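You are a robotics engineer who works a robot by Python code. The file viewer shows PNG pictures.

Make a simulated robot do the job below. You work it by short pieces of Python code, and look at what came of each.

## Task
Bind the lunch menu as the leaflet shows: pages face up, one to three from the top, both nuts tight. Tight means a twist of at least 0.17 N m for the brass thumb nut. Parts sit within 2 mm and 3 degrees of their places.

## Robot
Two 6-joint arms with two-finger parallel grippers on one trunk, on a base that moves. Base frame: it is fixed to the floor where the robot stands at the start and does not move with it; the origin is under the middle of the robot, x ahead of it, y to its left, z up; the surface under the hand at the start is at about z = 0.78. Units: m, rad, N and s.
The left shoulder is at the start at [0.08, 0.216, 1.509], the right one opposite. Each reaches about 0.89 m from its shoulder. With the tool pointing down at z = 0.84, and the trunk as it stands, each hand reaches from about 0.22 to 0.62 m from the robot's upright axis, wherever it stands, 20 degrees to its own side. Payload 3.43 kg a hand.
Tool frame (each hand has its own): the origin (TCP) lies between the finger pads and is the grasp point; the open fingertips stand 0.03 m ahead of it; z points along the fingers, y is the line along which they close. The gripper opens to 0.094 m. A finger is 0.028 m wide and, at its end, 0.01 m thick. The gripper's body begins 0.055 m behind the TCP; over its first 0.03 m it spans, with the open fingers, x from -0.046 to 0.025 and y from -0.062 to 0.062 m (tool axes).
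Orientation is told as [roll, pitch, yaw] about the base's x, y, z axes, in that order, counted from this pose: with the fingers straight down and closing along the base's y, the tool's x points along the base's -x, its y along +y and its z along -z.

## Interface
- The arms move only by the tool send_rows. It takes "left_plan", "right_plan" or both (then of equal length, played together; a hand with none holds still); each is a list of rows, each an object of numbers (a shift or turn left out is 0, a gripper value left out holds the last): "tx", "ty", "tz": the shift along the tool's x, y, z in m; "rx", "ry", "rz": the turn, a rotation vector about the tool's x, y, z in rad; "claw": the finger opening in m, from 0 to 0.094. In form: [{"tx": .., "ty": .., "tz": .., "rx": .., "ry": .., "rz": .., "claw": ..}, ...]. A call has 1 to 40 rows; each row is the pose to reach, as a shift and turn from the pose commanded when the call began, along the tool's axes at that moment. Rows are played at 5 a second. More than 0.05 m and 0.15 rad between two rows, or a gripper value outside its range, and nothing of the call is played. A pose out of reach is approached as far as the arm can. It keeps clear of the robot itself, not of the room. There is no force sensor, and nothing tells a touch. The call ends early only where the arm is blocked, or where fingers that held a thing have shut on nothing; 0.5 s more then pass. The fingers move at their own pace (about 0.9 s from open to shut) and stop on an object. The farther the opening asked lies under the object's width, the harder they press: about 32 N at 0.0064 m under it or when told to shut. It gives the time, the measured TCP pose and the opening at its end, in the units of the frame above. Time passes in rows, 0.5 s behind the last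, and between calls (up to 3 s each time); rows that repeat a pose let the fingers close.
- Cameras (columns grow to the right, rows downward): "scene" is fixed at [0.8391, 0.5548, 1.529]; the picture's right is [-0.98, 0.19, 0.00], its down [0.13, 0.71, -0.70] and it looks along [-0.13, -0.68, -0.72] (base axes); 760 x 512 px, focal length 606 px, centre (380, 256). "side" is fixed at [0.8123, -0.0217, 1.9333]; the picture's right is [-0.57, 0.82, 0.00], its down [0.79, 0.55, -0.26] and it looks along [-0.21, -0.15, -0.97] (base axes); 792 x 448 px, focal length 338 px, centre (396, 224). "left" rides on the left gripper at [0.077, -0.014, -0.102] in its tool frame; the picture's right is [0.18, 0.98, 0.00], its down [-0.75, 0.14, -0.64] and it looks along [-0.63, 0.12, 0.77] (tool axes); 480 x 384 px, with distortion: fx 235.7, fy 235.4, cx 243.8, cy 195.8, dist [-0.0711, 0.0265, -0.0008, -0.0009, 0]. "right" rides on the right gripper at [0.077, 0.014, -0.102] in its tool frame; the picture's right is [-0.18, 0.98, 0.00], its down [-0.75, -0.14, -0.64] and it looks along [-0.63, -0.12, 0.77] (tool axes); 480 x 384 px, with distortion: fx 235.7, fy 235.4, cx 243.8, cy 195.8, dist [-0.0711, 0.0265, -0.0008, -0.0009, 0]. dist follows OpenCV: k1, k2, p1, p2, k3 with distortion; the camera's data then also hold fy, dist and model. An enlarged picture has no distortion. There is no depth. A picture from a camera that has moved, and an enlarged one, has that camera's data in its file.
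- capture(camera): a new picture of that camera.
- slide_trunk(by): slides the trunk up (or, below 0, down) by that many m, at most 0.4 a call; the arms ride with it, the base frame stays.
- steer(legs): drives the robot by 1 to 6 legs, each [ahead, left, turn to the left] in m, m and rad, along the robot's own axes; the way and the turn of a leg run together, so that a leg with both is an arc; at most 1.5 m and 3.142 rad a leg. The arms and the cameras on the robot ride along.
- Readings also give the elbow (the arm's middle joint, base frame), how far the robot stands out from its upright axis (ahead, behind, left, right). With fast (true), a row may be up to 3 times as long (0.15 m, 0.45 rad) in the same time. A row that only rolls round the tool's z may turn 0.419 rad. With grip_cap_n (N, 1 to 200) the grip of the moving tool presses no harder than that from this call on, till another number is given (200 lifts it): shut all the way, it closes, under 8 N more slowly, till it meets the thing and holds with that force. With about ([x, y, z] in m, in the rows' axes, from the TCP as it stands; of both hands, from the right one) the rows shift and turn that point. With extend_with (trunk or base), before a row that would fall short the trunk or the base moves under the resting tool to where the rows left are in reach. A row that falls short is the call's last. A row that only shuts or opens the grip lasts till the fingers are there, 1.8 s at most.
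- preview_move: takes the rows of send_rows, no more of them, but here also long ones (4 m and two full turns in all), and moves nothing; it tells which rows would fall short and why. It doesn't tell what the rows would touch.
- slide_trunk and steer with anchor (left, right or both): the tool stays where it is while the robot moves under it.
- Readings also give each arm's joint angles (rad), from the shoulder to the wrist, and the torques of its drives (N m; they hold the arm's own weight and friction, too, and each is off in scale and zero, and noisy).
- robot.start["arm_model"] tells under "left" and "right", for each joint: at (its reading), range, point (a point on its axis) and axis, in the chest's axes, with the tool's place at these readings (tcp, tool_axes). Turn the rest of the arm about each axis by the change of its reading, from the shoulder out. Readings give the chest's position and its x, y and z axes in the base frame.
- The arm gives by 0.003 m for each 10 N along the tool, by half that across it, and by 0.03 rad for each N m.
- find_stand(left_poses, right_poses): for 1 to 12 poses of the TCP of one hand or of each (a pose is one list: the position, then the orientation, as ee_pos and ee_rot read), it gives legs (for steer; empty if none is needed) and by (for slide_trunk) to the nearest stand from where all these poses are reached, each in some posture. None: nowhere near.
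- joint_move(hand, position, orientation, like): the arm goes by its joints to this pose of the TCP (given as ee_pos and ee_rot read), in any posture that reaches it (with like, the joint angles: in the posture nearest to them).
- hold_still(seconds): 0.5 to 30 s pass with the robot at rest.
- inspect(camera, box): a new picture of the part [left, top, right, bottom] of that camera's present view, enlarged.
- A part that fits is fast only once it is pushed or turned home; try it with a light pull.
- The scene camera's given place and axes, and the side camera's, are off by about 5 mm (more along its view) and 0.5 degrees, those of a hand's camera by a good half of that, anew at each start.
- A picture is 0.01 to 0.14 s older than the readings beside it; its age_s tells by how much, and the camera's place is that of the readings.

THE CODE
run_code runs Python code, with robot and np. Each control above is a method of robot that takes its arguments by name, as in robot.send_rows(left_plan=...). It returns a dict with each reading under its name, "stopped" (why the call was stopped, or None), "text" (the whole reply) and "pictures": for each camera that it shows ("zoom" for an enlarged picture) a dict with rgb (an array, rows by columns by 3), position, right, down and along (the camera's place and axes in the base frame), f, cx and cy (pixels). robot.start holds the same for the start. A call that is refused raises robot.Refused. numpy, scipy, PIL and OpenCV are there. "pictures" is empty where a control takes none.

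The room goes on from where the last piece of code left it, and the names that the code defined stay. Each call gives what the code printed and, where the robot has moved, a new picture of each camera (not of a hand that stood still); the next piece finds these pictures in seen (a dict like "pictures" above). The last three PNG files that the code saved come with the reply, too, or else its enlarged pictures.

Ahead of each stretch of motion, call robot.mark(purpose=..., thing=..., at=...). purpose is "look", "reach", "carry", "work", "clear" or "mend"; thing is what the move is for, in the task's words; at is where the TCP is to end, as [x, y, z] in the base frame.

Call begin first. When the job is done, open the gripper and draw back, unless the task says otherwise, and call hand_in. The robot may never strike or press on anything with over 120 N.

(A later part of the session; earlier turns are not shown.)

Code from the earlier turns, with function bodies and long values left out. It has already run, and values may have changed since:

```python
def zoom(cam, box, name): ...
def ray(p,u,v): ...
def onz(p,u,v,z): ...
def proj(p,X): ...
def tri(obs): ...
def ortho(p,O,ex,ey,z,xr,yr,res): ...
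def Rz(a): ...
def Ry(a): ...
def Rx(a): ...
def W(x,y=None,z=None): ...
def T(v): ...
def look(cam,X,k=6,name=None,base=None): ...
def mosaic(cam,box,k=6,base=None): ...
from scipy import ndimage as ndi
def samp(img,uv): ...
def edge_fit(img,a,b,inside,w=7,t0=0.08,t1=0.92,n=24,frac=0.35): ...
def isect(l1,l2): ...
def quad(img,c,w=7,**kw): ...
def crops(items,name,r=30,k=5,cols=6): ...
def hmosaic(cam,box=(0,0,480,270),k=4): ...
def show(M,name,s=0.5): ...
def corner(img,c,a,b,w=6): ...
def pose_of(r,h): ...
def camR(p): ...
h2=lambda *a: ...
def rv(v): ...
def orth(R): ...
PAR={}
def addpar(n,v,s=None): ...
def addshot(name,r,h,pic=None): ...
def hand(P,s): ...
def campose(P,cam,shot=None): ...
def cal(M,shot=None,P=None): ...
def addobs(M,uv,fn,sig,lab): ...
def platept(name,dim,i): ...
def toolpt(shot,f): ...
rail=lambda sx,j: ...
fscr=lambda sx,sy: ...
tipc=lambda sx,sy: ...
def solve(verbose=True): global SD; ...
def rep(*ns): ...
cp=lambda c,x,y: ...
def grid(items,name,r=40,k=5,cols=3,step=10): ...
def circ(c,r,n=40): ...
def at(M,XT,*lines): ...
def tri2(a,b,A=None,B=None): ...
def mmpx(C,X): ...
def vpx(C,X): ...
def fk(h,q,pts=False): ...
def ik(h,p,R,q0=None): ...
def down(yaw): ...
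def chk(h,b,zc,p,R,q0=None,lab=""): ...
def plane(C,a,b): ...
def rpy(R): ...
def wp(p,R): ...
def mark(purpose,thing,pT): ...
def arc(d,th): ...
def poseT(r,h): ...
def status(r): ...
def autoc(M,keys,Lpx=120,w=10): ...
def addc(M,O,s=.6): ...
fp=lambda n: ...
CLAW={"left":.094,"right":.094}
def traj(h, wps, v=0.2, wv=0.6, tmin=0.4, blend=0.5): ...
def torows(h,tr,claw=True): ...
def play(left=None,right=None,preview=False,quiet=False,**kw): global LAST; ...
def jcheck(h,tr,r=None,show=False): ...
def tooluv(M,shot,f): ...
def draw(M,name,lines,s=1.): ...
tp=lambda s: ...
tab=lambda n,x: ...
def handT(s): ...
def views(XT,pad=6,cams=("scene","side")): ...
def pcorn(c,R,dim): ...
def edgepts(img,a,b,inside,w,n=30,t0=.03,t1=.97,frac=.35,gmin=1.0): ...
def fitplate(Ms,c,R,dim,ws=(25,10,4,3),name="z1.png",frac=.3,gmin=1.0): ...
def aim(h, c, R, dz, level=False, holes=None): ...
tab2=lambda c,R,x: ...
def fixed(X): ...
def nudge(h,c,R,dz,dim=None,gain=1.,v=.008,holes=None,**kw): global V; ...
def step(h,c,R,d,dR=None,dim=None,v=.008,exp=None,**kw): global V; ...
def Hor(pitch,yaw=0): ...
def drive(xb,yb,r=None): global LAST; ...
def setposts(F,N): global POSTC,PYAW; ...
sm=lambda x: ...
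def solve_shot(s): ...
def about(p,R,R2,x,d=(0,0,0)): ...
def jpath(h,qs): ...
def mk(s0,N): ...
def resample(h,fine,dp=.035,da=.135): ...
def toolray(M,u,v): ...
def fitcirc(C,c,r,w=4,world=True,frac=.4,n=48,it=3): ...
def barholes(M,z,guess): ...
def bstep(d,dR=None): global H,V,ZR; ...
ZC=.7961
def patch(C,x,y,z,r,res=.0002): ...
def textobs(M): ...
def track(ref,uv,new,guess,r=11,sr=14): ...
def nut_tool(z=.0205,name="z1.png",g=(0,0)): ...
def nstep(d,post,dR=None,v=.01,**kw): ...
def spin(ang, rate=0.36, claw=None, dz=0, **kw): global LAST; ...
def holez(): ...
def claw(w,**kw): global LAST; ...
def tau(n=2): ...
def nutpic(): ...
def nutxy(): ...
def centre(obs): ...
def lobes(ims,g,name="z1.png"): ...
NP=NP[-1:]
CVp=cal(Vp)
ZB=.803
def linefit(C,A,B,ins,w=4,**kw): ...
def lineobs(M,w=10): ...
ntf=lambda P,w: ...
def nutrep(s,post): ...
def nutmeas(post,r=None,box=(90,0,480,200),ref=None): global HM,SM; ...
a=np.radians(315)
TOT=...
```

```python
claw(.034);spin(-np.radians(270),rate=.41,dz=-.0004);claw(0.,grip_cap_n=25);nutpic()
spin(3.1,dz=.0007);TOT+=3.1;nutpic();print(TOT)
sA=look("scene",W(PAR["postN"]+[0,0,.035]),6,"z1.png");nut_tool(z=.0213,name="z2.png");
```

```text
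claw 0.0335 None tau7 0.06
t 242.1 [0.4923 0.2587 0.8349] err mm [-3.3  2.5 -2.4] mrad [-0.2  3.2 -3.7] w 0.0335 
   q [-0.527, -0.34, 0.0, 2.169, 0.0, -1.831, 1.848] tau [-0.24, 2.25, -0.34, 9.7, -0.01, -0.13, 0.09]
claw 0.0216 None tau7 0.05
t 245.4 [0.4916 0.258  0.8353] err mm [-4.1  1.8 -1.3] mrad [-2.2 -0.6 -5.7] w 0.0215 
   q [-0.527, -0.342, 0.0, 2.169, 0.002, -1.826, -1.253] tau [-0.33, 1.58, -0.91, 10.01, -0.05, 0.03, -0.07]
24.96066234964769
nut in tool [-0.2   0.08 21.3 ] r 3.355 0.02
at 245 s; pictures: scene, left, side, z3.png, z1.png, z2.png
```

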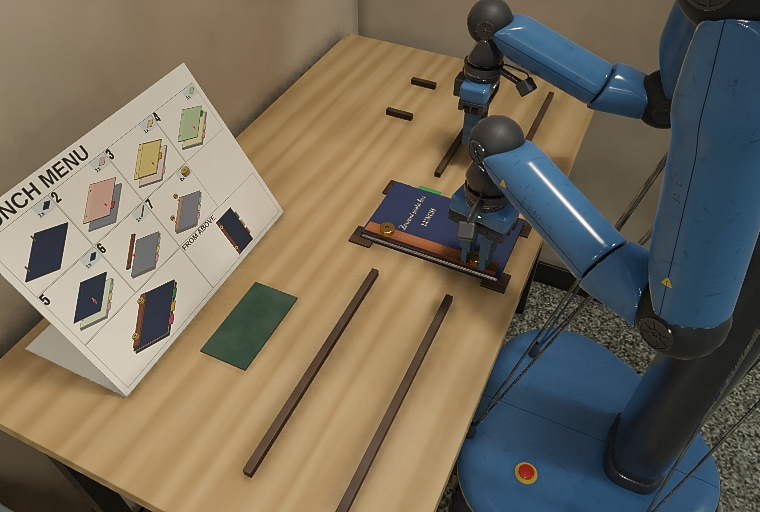

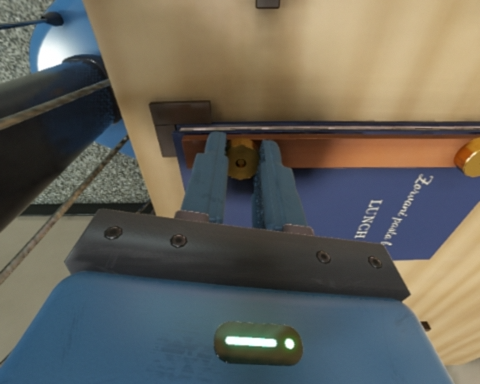

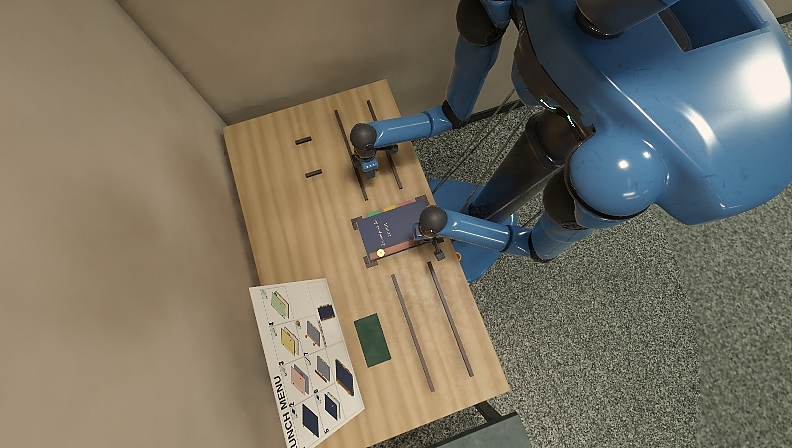

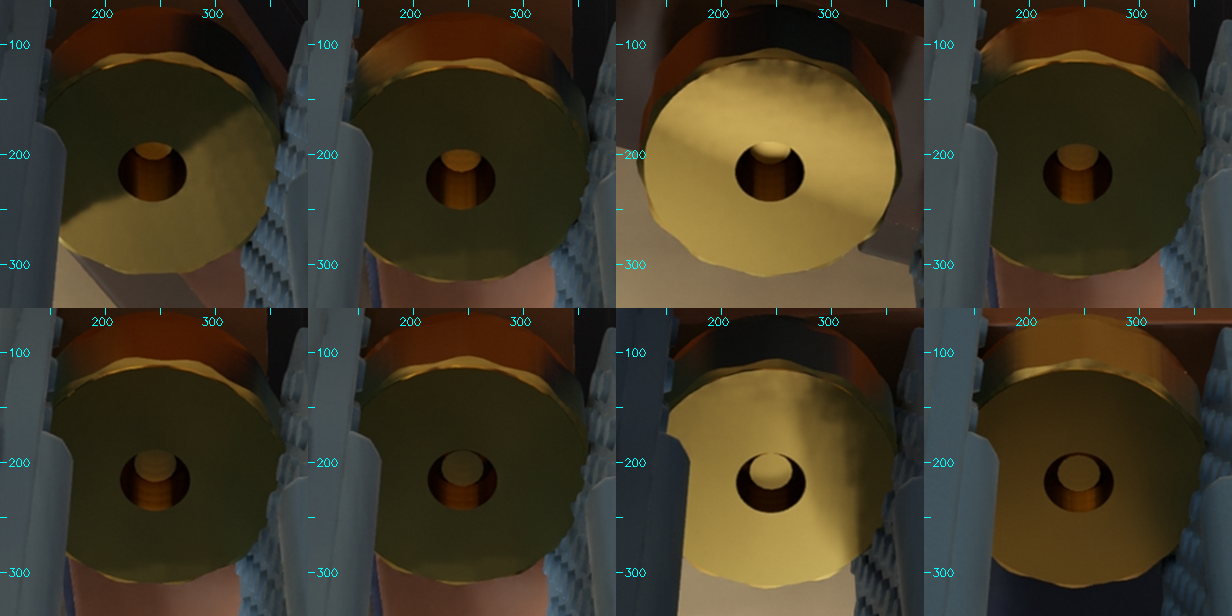

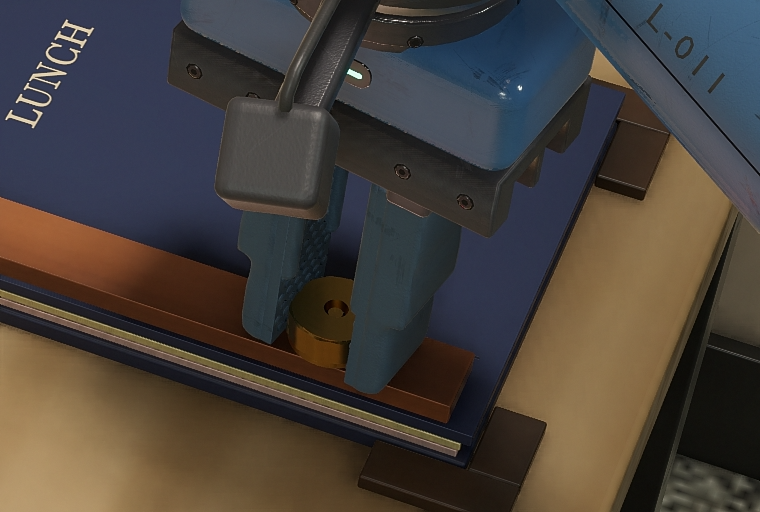

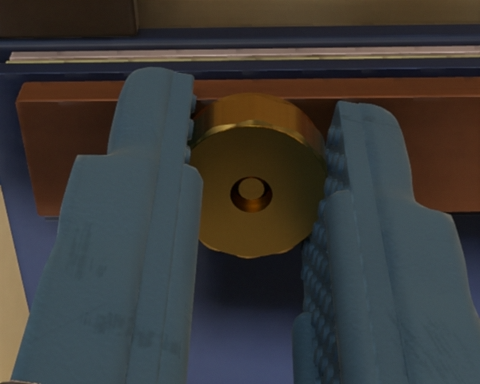

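```python
spin(.35,rate=.12);TOT+=.35;nutpic();tau(1);print(TOT)
sA=look("scene",W(PAR["postN"]+[0,0,.035]),6,"z1.png");lobes(NP[-3:],(244,218),"z2.png")
```

```text
t 246.6 [0.492  0.2581 0.8353] err mm [-3.6  1.9 -1.3] mrad [-3.4  2.1 -6.7] w 0.0215 
   q [-0.524, -0.342, 0.0, 2.168, 0.003, -1.826, -1.607] tau [0.5, 2.68, -0.4, 10.4, -0.3, -0.15, 0.01]
   tau7 [0.01, 0.29] 0.15
25.310662349647693
at 247 s; pictures: scene, left, side, z3.png, z1.png, z2.png
```

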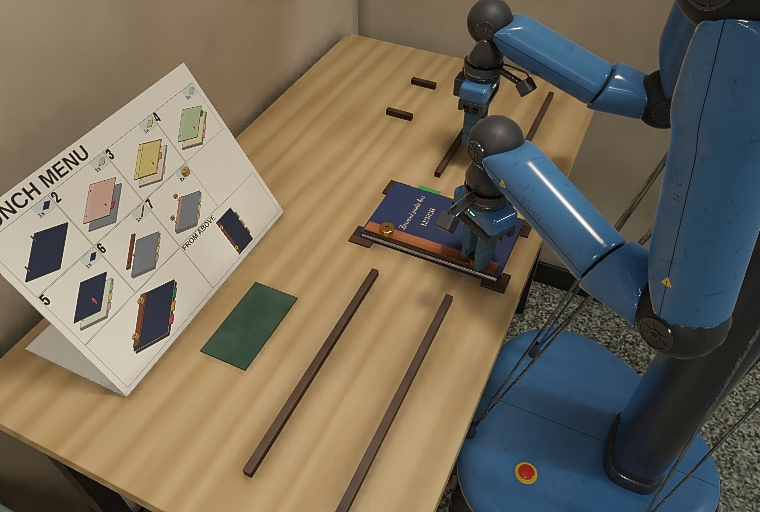

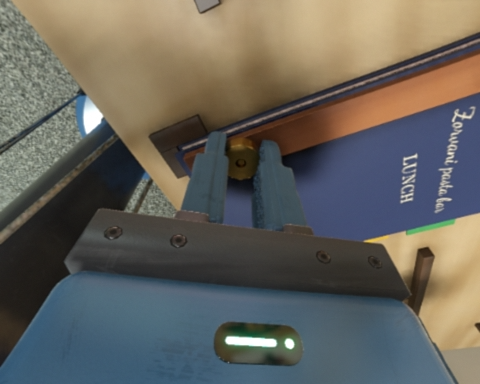

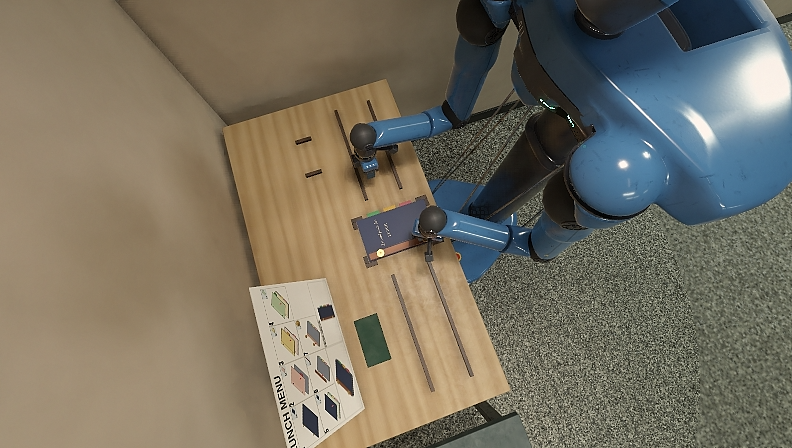

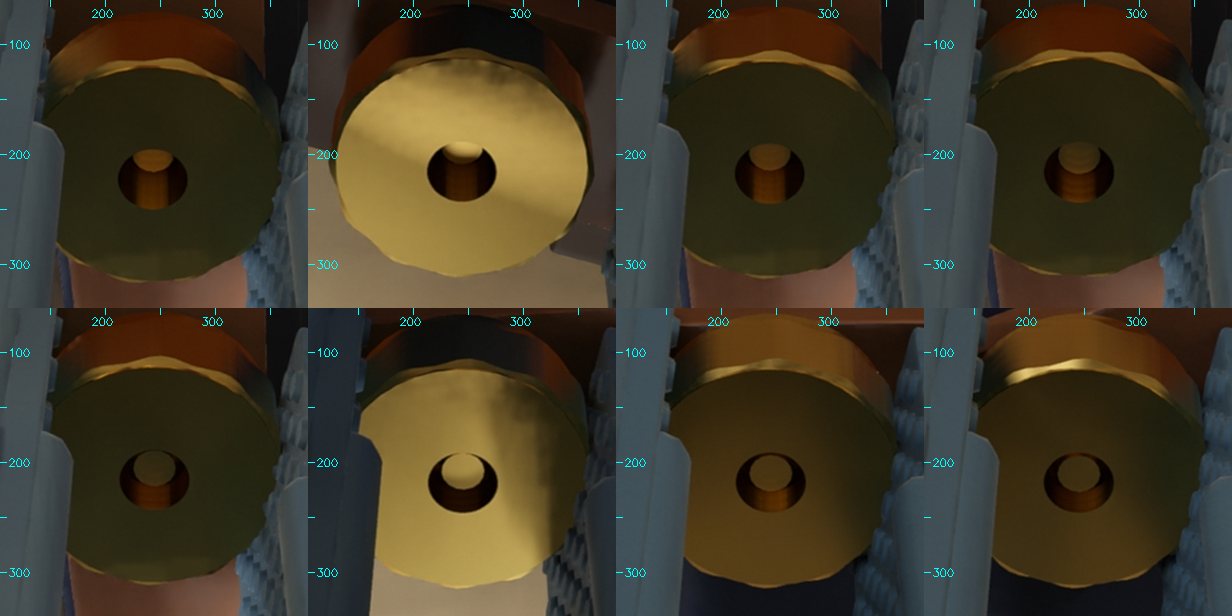

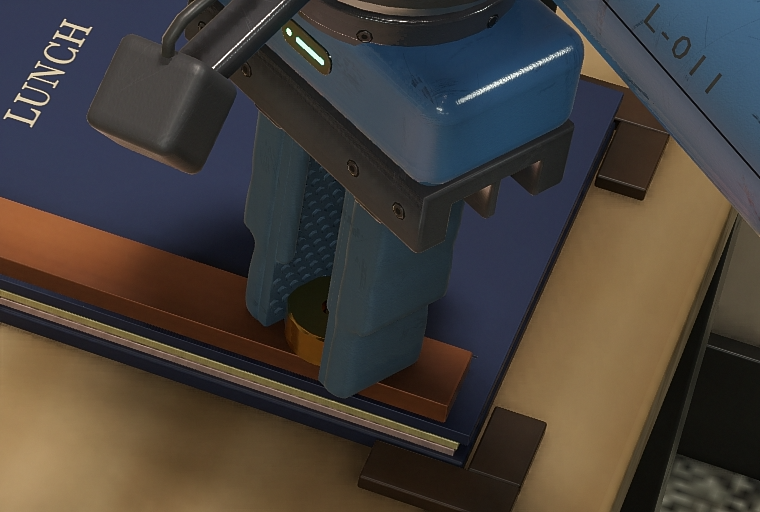

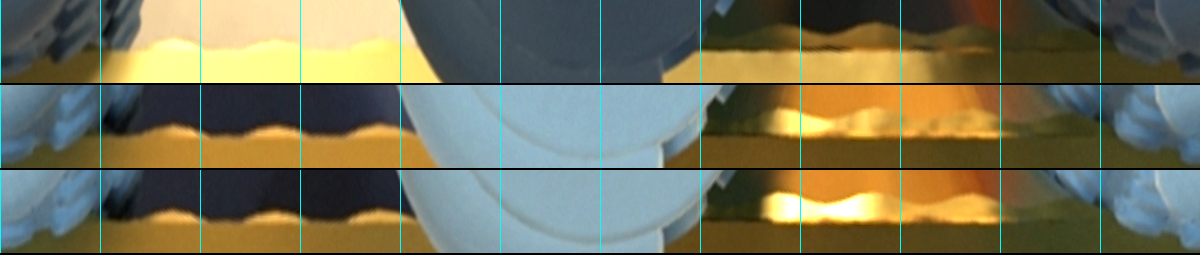

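```python
spin(.27,rate=.12);TOT+=.27;nutpic();tau(1);print(TOT)
sA=look("scene",W(PAR["postN"]+[0,0,.035]),6,"z1.png");lobes(NP[-4:],(244,218),"z2.png")
```

```text
t 248.6 [0.4932 0.2573 0.8337] err mm [-2.5  1.2 -2.9] mrad [-4.2  0.2  0.3] w 0.0214 
   q [-0.525, -0.34, 0.0, 2.168, 0.002, -1.826, -1.869] tau [-0.88, 2.27, -0.04, 10.35, -0.4, -0.18, 0.05]
   tau7 [0.05, 0.16] 0.105
25.580662349647692
at 249 s; pictures: scene, left, side, z3.png, z1.png, z2.png
```

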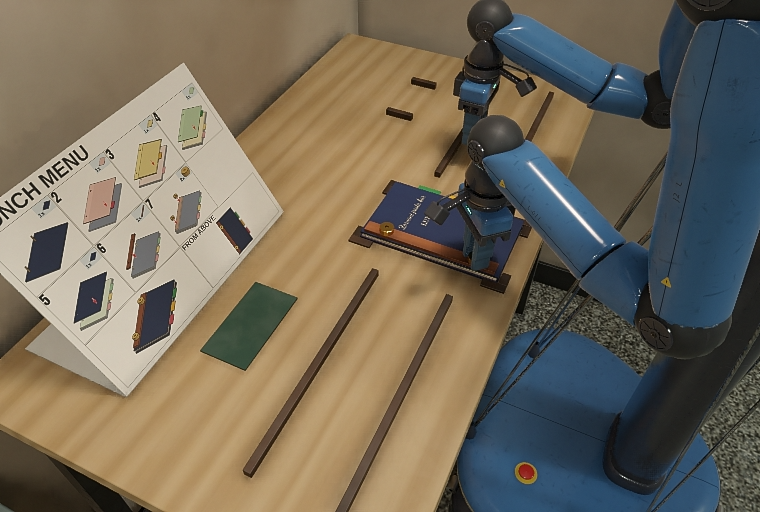

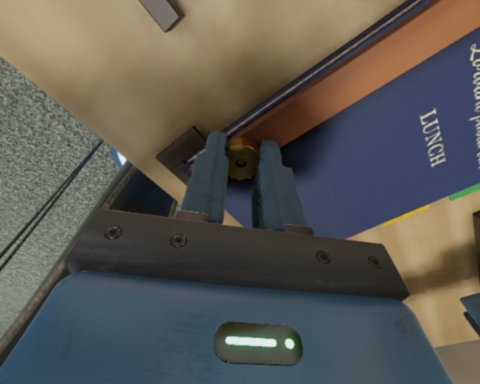

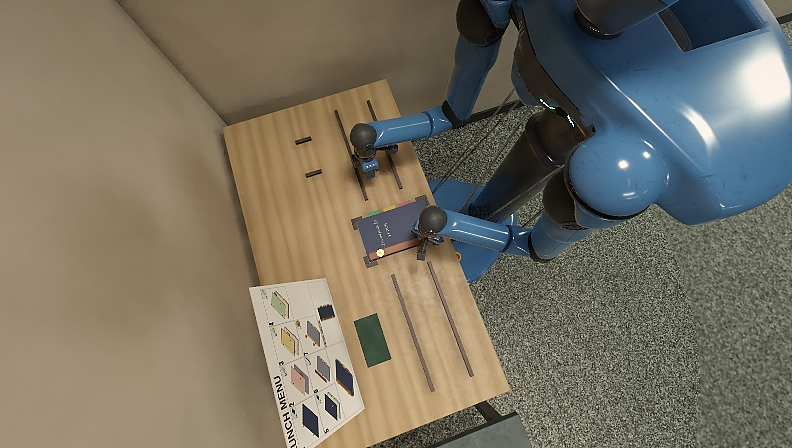

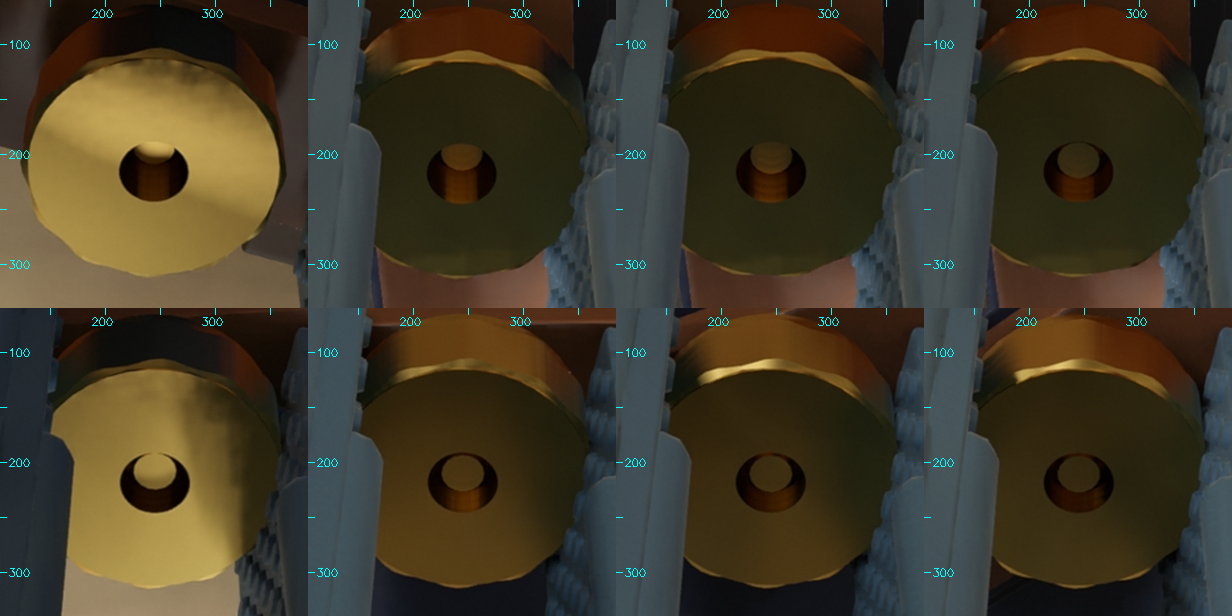

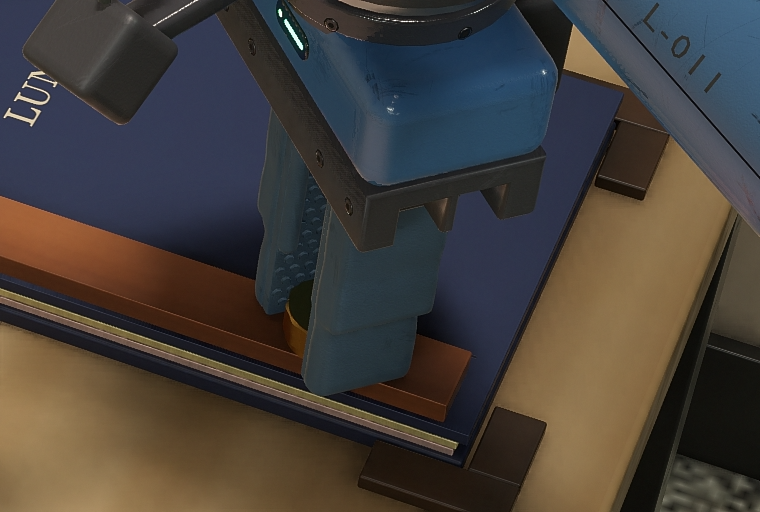

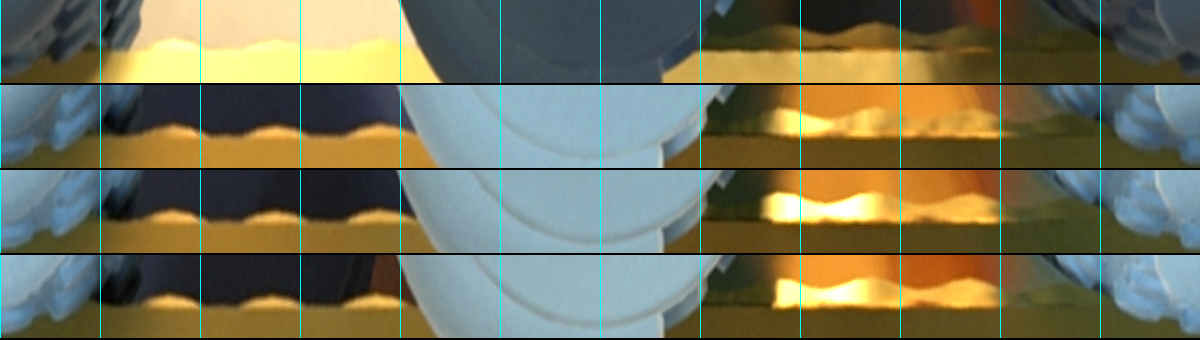

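```python
spin(.22,rate=.11);TOT+=.22;nutpic();tau(1);print(TOT)
sA=look("scene",W(PAR["postN"]+[0,0,.035]),6,"z1.png");lobes(NP[-5:],(244,218),"z2.png")
```

```text
t 250.1 [0.4931 0.2582 0.8347] err mm [-2.5  2.1 -1.9] mrad [-0.1  2.2  0.1] w 0.0225 
   q [-0.524, -0.339, 0.0, 2.166, 0.002, -1.829, -2.091] tau [-0.11, 1.83, -0.36, 10.24, 0.1, -0.07, -0.32]
   tau7 [-0.32, 0.01] -0.155
25.80066234964769
at 251 s; pictures: scene, left, side, z3.png, z1.png, z2.png
```

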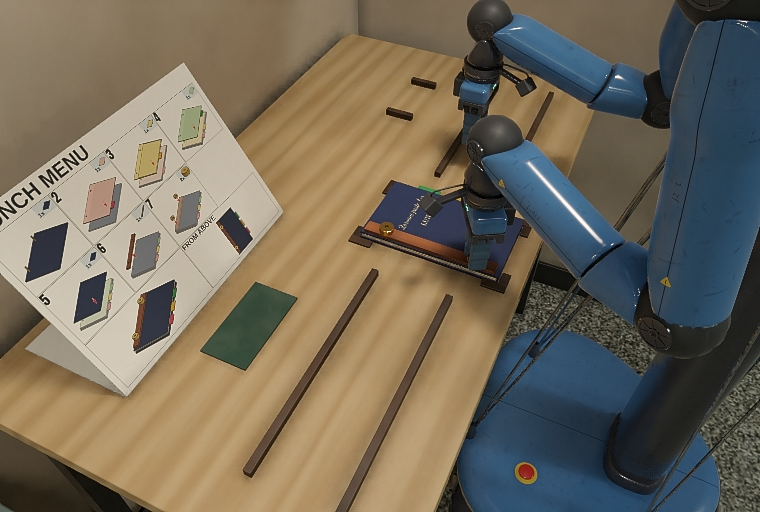

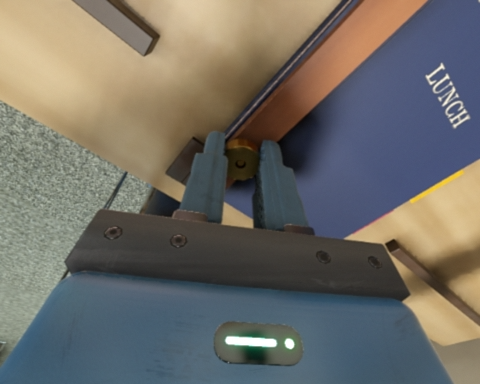

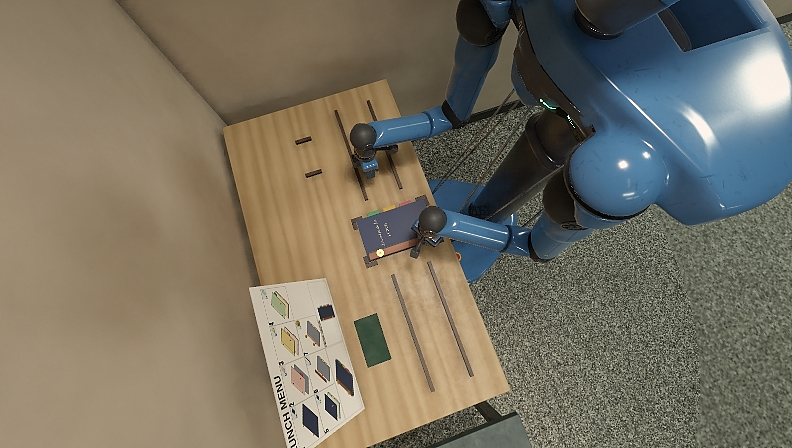

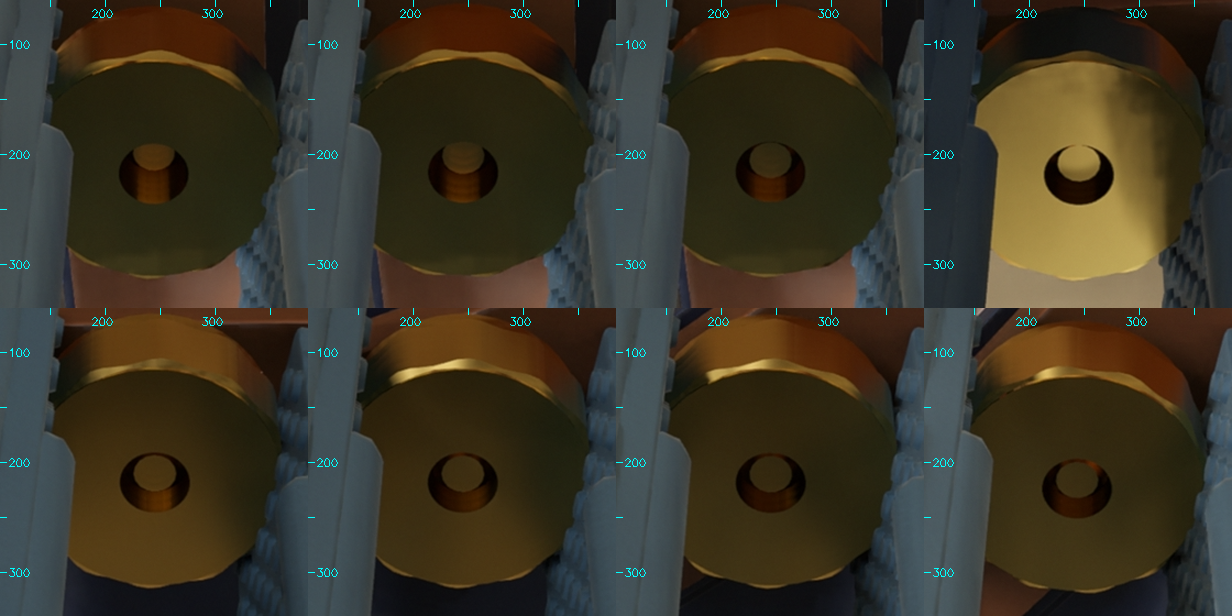

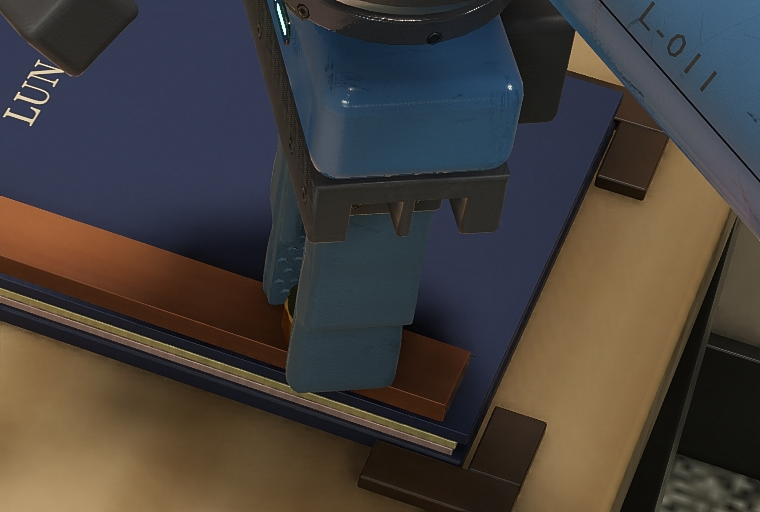

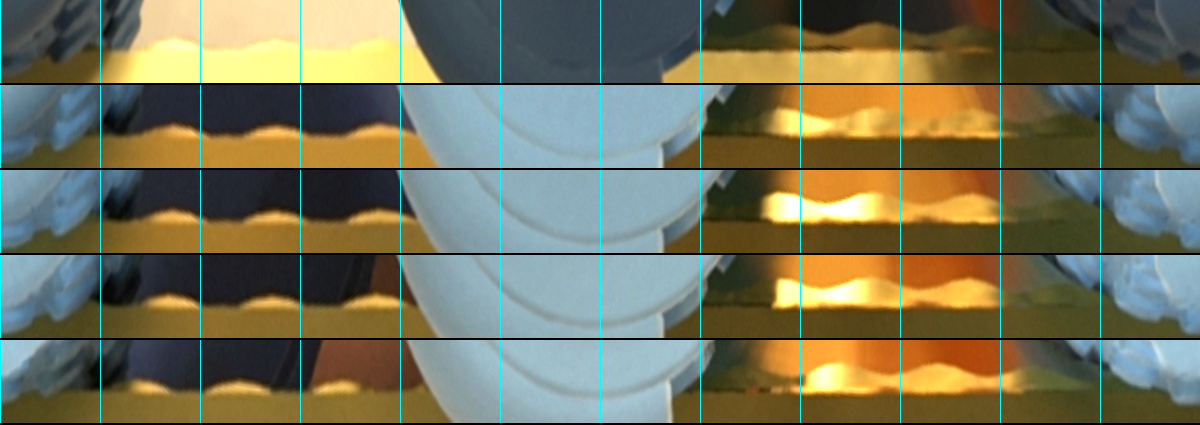

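```python
mark("clear","the bound menu",[.493,.258,.995])
LAST=robot.send_rows(left_plan=[dict(claw=.07)],right_plan=[dict(claw=.07)],grip_cap_n=200);CLAW["left"]=CLAW["right"]=.07
print(LAST["stopped"],LAST["left_gripper_width"],LAST["right_gripper_width"])
nutpic();lobes(NP[-3:],(244,220),"z2.png")
if LAST["left_gripper_width"]>.05 and not LAST["stopped"]:
    LAST=robot.slide_trunk(by=.16);status(LAST)
sA=look("scene",W(PAR["postN"]+[0,0,.035]),6,"z1.png")
```

```text
None 0.0705 0.0697
t 254.2 stopped None base [0.2133 0.1592] -0.0023 chest [0.2129 0.1587 1.5091]
  left [0.4916 0.2576 0.9943] [ 0.001  -0.004  -2.6225] w 0.0705 q [-0.525, -0.339, 0.0, 2.169, 0.003, -1.831, -2.094] tau [-0.99, 1.99, -0.73, 9.81, -0.13, -0.22, 0.1]
  right [ 0.599  -0.0264  1.0214] [ 0.001  -0.005   0.0007] w 0.0697 q [-0.099, -0.112, 0.0, 2.058, 0.002, -1.943, 0.098] tau [-0.41, 6.84, 0.32, 9.71, 0.03, 0.02, -0.05]
at 254 s; pictures: scene, right, left, side, z3.png, z2.png, z1.png
```

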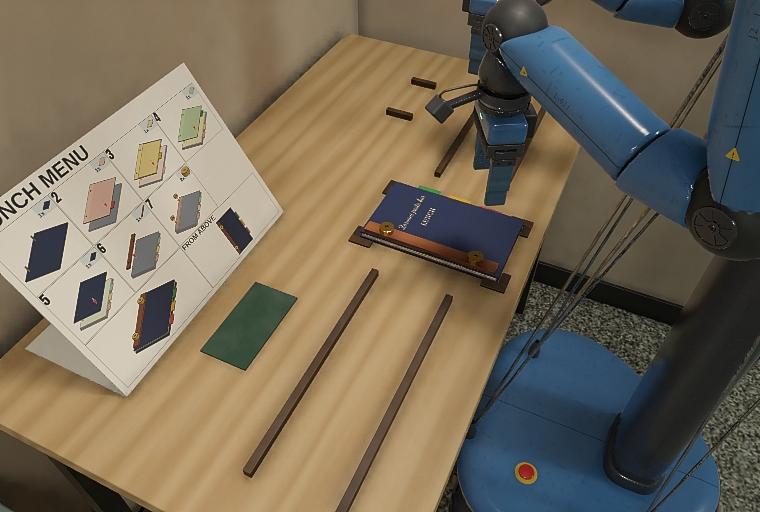

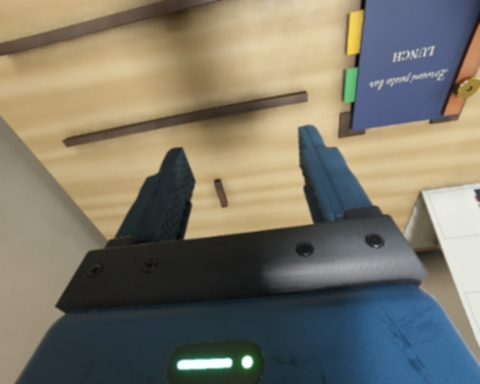

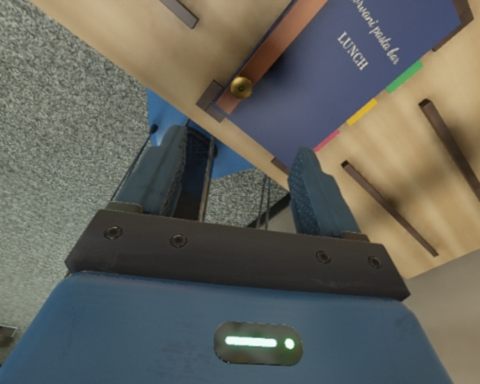

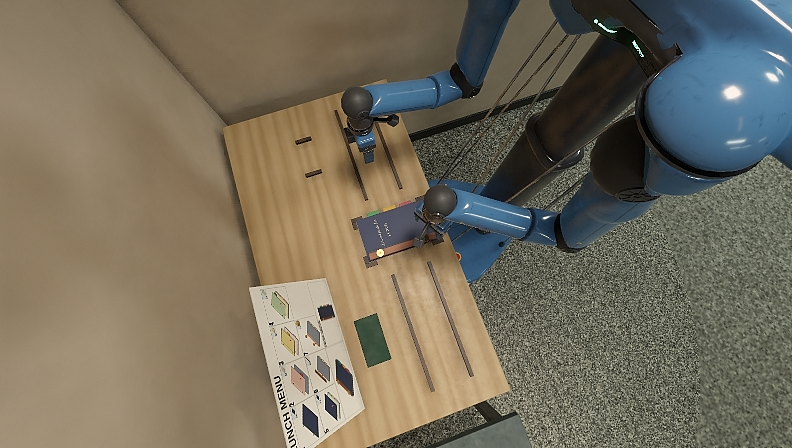

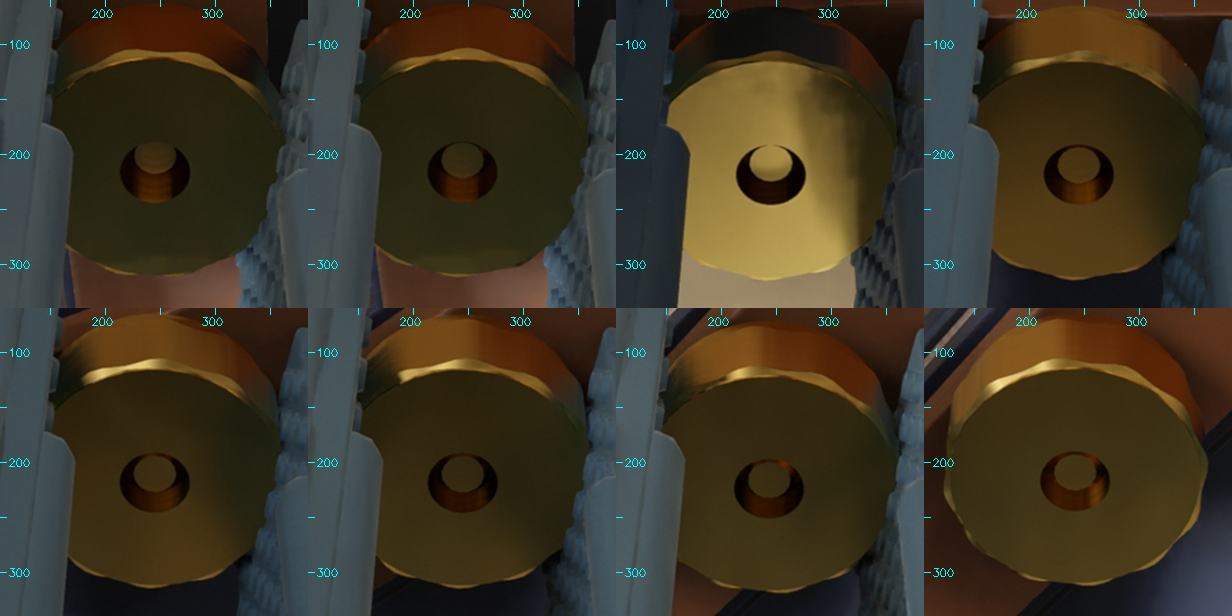

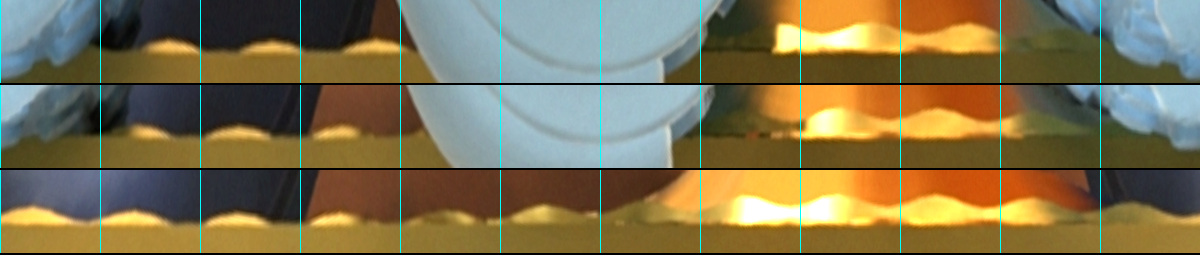

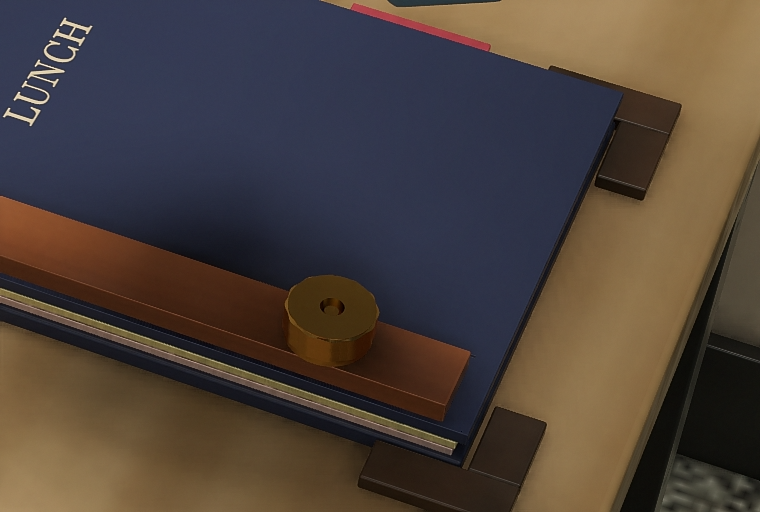

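```python
pts=[[x,y,z] for x in(.44,.705) for y in(.10,.28) for z in(.78,.815)]
Fs,Fd=views(pts,6)
print(Fs["rgb"].shape,Fd["rgb"].shape)
show(Fs,"z1.png",min(1.25,1250/Fs["rgb"].shape[1]))
Cs=cal(Fs);Cd=cal(Fd)
for p in("postF","postN"):
    c=PAR[p].copy();c[2]=.814;c[0]+=.0007
    print(p,PAR[p],"scene hole",fitcirc(Cs,c,.0033,w=4))
c=PAR["postF"].copy();c[2]=.814;print("side far",fitcirc(Cd,c,.0033,w=2))
Z=zoom("scene",[0,60,290,400],"z2.png")
HF=hmosaic("left",(170,0,480,190),k=3);show(HF,"z3.png",1.)
```

```text
(816, 1158, 3) (528, 624, 3)
postF [0.6522 0.2565 0.8123] scene hole (array([0.6532, 0.2564, 0.814 ]), np.float64(0.0033275796127239304), np.float64(0.03913603032926054))
postN [0.4927 0.2577 0.8123] scene hole (array([0.4934, 0.2576, 0.814 ]), np.float64(0.003342841711855507), np.float64(0.03133026408131561))
side far (array([0.6532, 0.2565, 0.814 ]), np.float64(0.0032216462286321908), np.float64(0.04953114535546964))
at 254 s; pictures: z1.png, z2.png, z3.png
```

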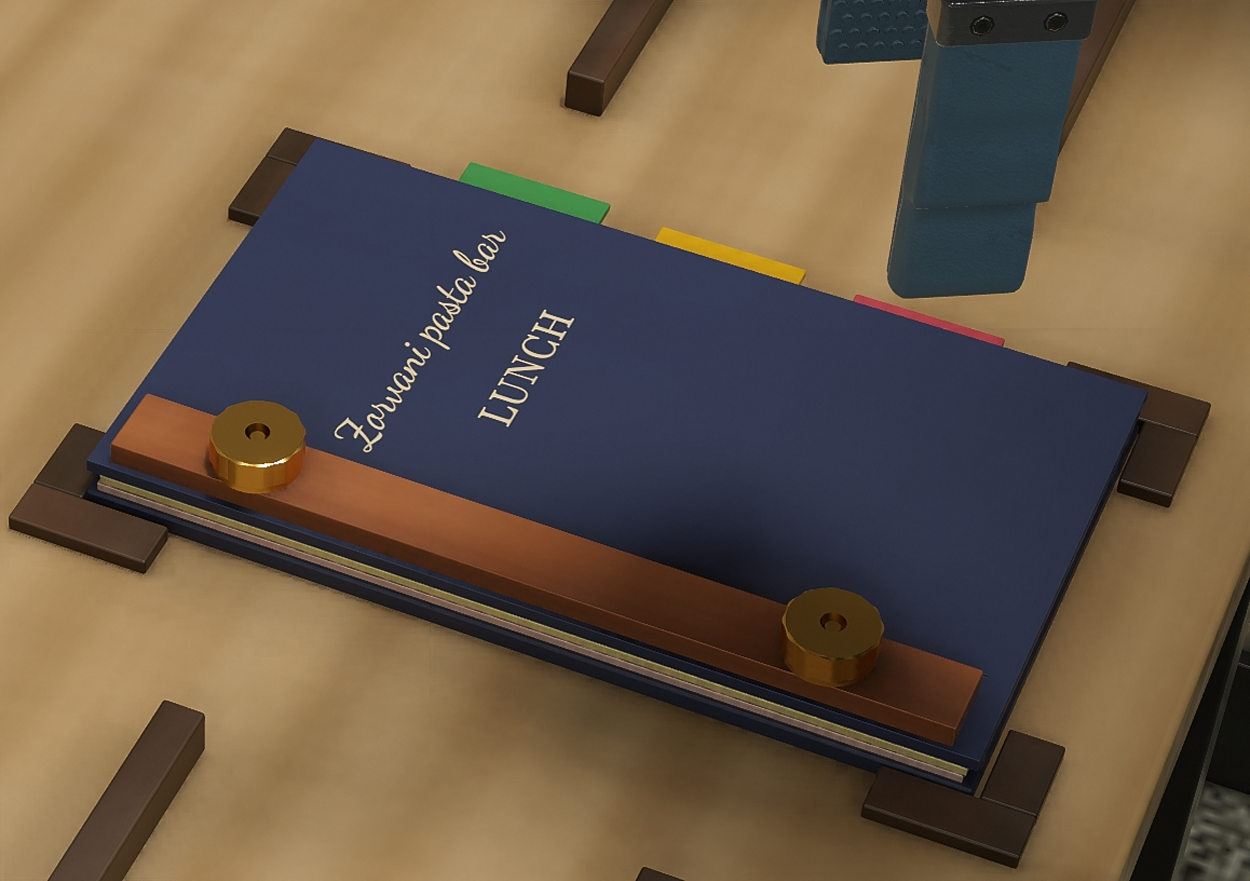

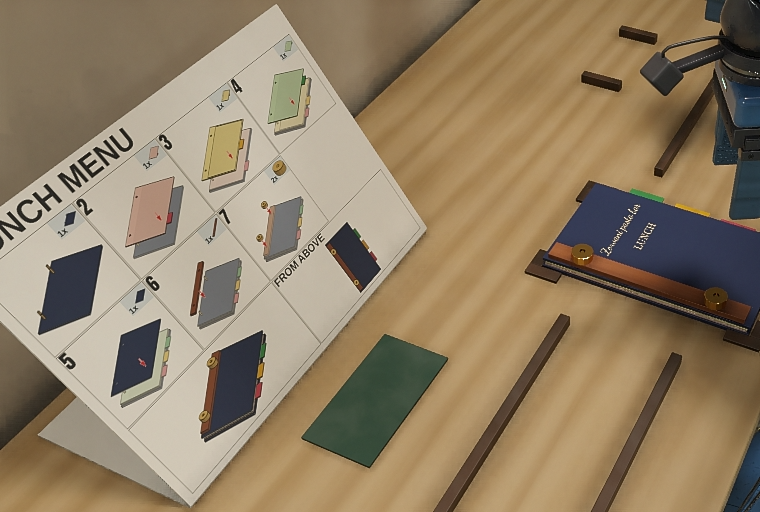

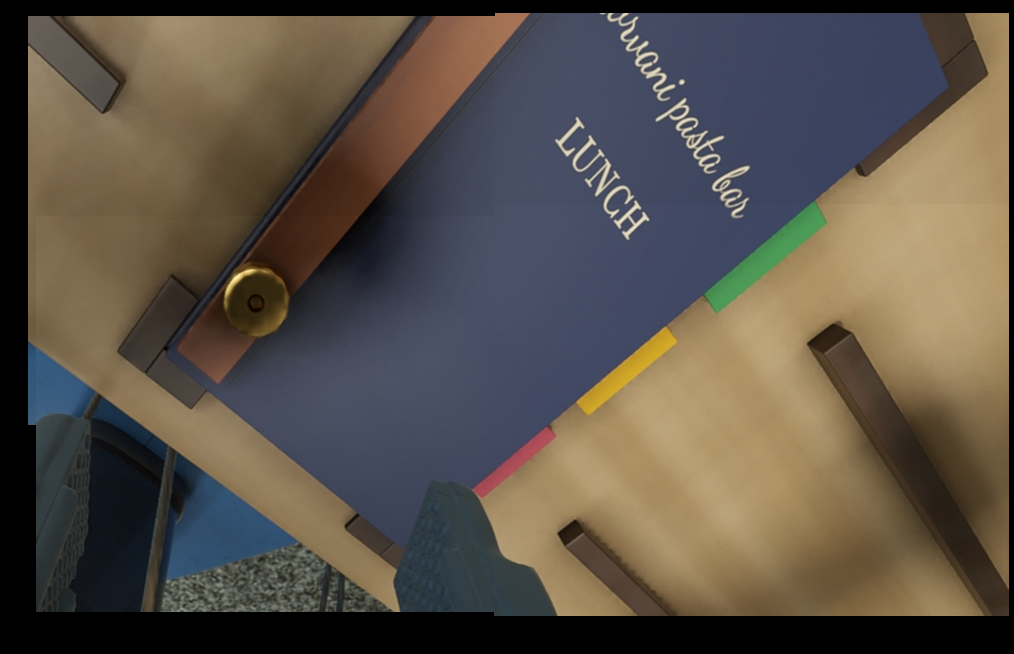

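```python
def phase(C,c):
    c,_,_=fitcirc(C,c,.0033,w=2);a=np.radians(np.arange(0,360,1.));rad=np.arange(.0112,.0138,.0001)
    X=c+np.stack([rad[:,None]*np.cos(a),rad[:,None]*np.sin(a),0*rad[:,None]*a],-1)
    u=samp(C["rgb"],proj(C,W(X.reshape(-1,3))).reshape(*X.shape[:2],2))[...,:2].mean((0,2));u=u-ndi.gaussian_filter1d(u,12,mode="wrap")
    z=(u*np.exp(1j*12*a)).mean();return np.round(c,4),round(np.degrees(np.angle(z))/12,2),round(abs(z),2)
c=PAR["postF"].copy();c[2]=.814
print("after tightening",phase(CVp,c));print("now",phase(Cd,c+[.001,0,0]))
for lab,A,B,ins in[("cover near",[.4475,.135,ZC],[.4482,.215,ZC],[.5,.2,ZC]),("cover right",[.47,.1207,ZC],[.68,.1192,ZC],[.5,.2,ZC]),("cover far",[.6975,.13,ZC],[.6983,.23,ZC],[.5,.2,ZC]),("bar right",[.52,.2461,ZB],[.63,.2453,ZB],[.55,.257,ZB]),("bar left",[.52,.2681,ZB],[.63,.2673,ZB],[.55,.3,ZB])]:
    L,l=linefit(Cs,A,B,ins,4);print(lab,np.round(L[:,:2],4).tolist(),round(l[2],2))
look("scene",W([.55,.27,.79]),6,"z1.png");
```

```text
after tightening (array([0.6526, 0.2565, 0.814 ]), np.float64(1.96), np.float64(0.83))
now (array([0.6532, 0.2565, 0.814 ]), np.float64(1.45), np.float64(1.02))
cover near [[0.4473, 0.135], [0.448, 0.215]] 1.0
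cover right [[0.47, 0.1207], [0.68, 0.1192]] 0.92
cover far [[0.6969, 0.1303], [0.6976, 0.2303]] 1.0
bar right [[0.52, 0.2465], [0.63, 0.2454]] 1.0
bar left [[0.5199, 0.2688], [0.63, 0.2674]] 1.0
at 254 s; pictures: z1.png
```

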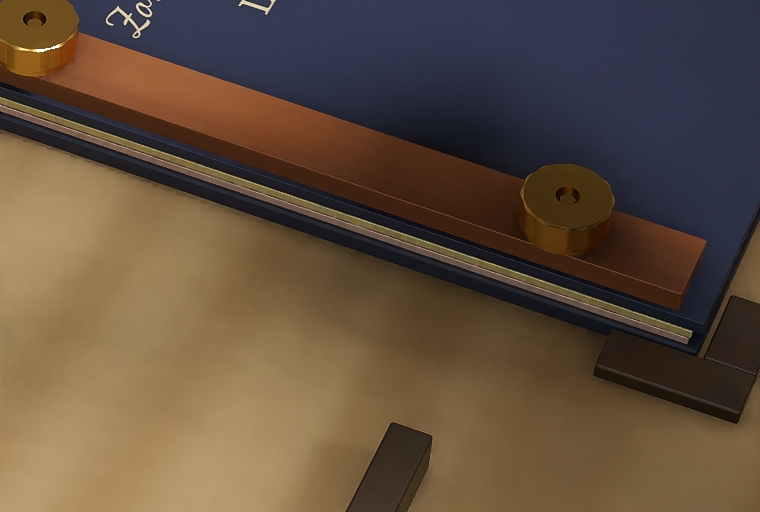

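Request:
hand_in()

```text
Handed in.
```

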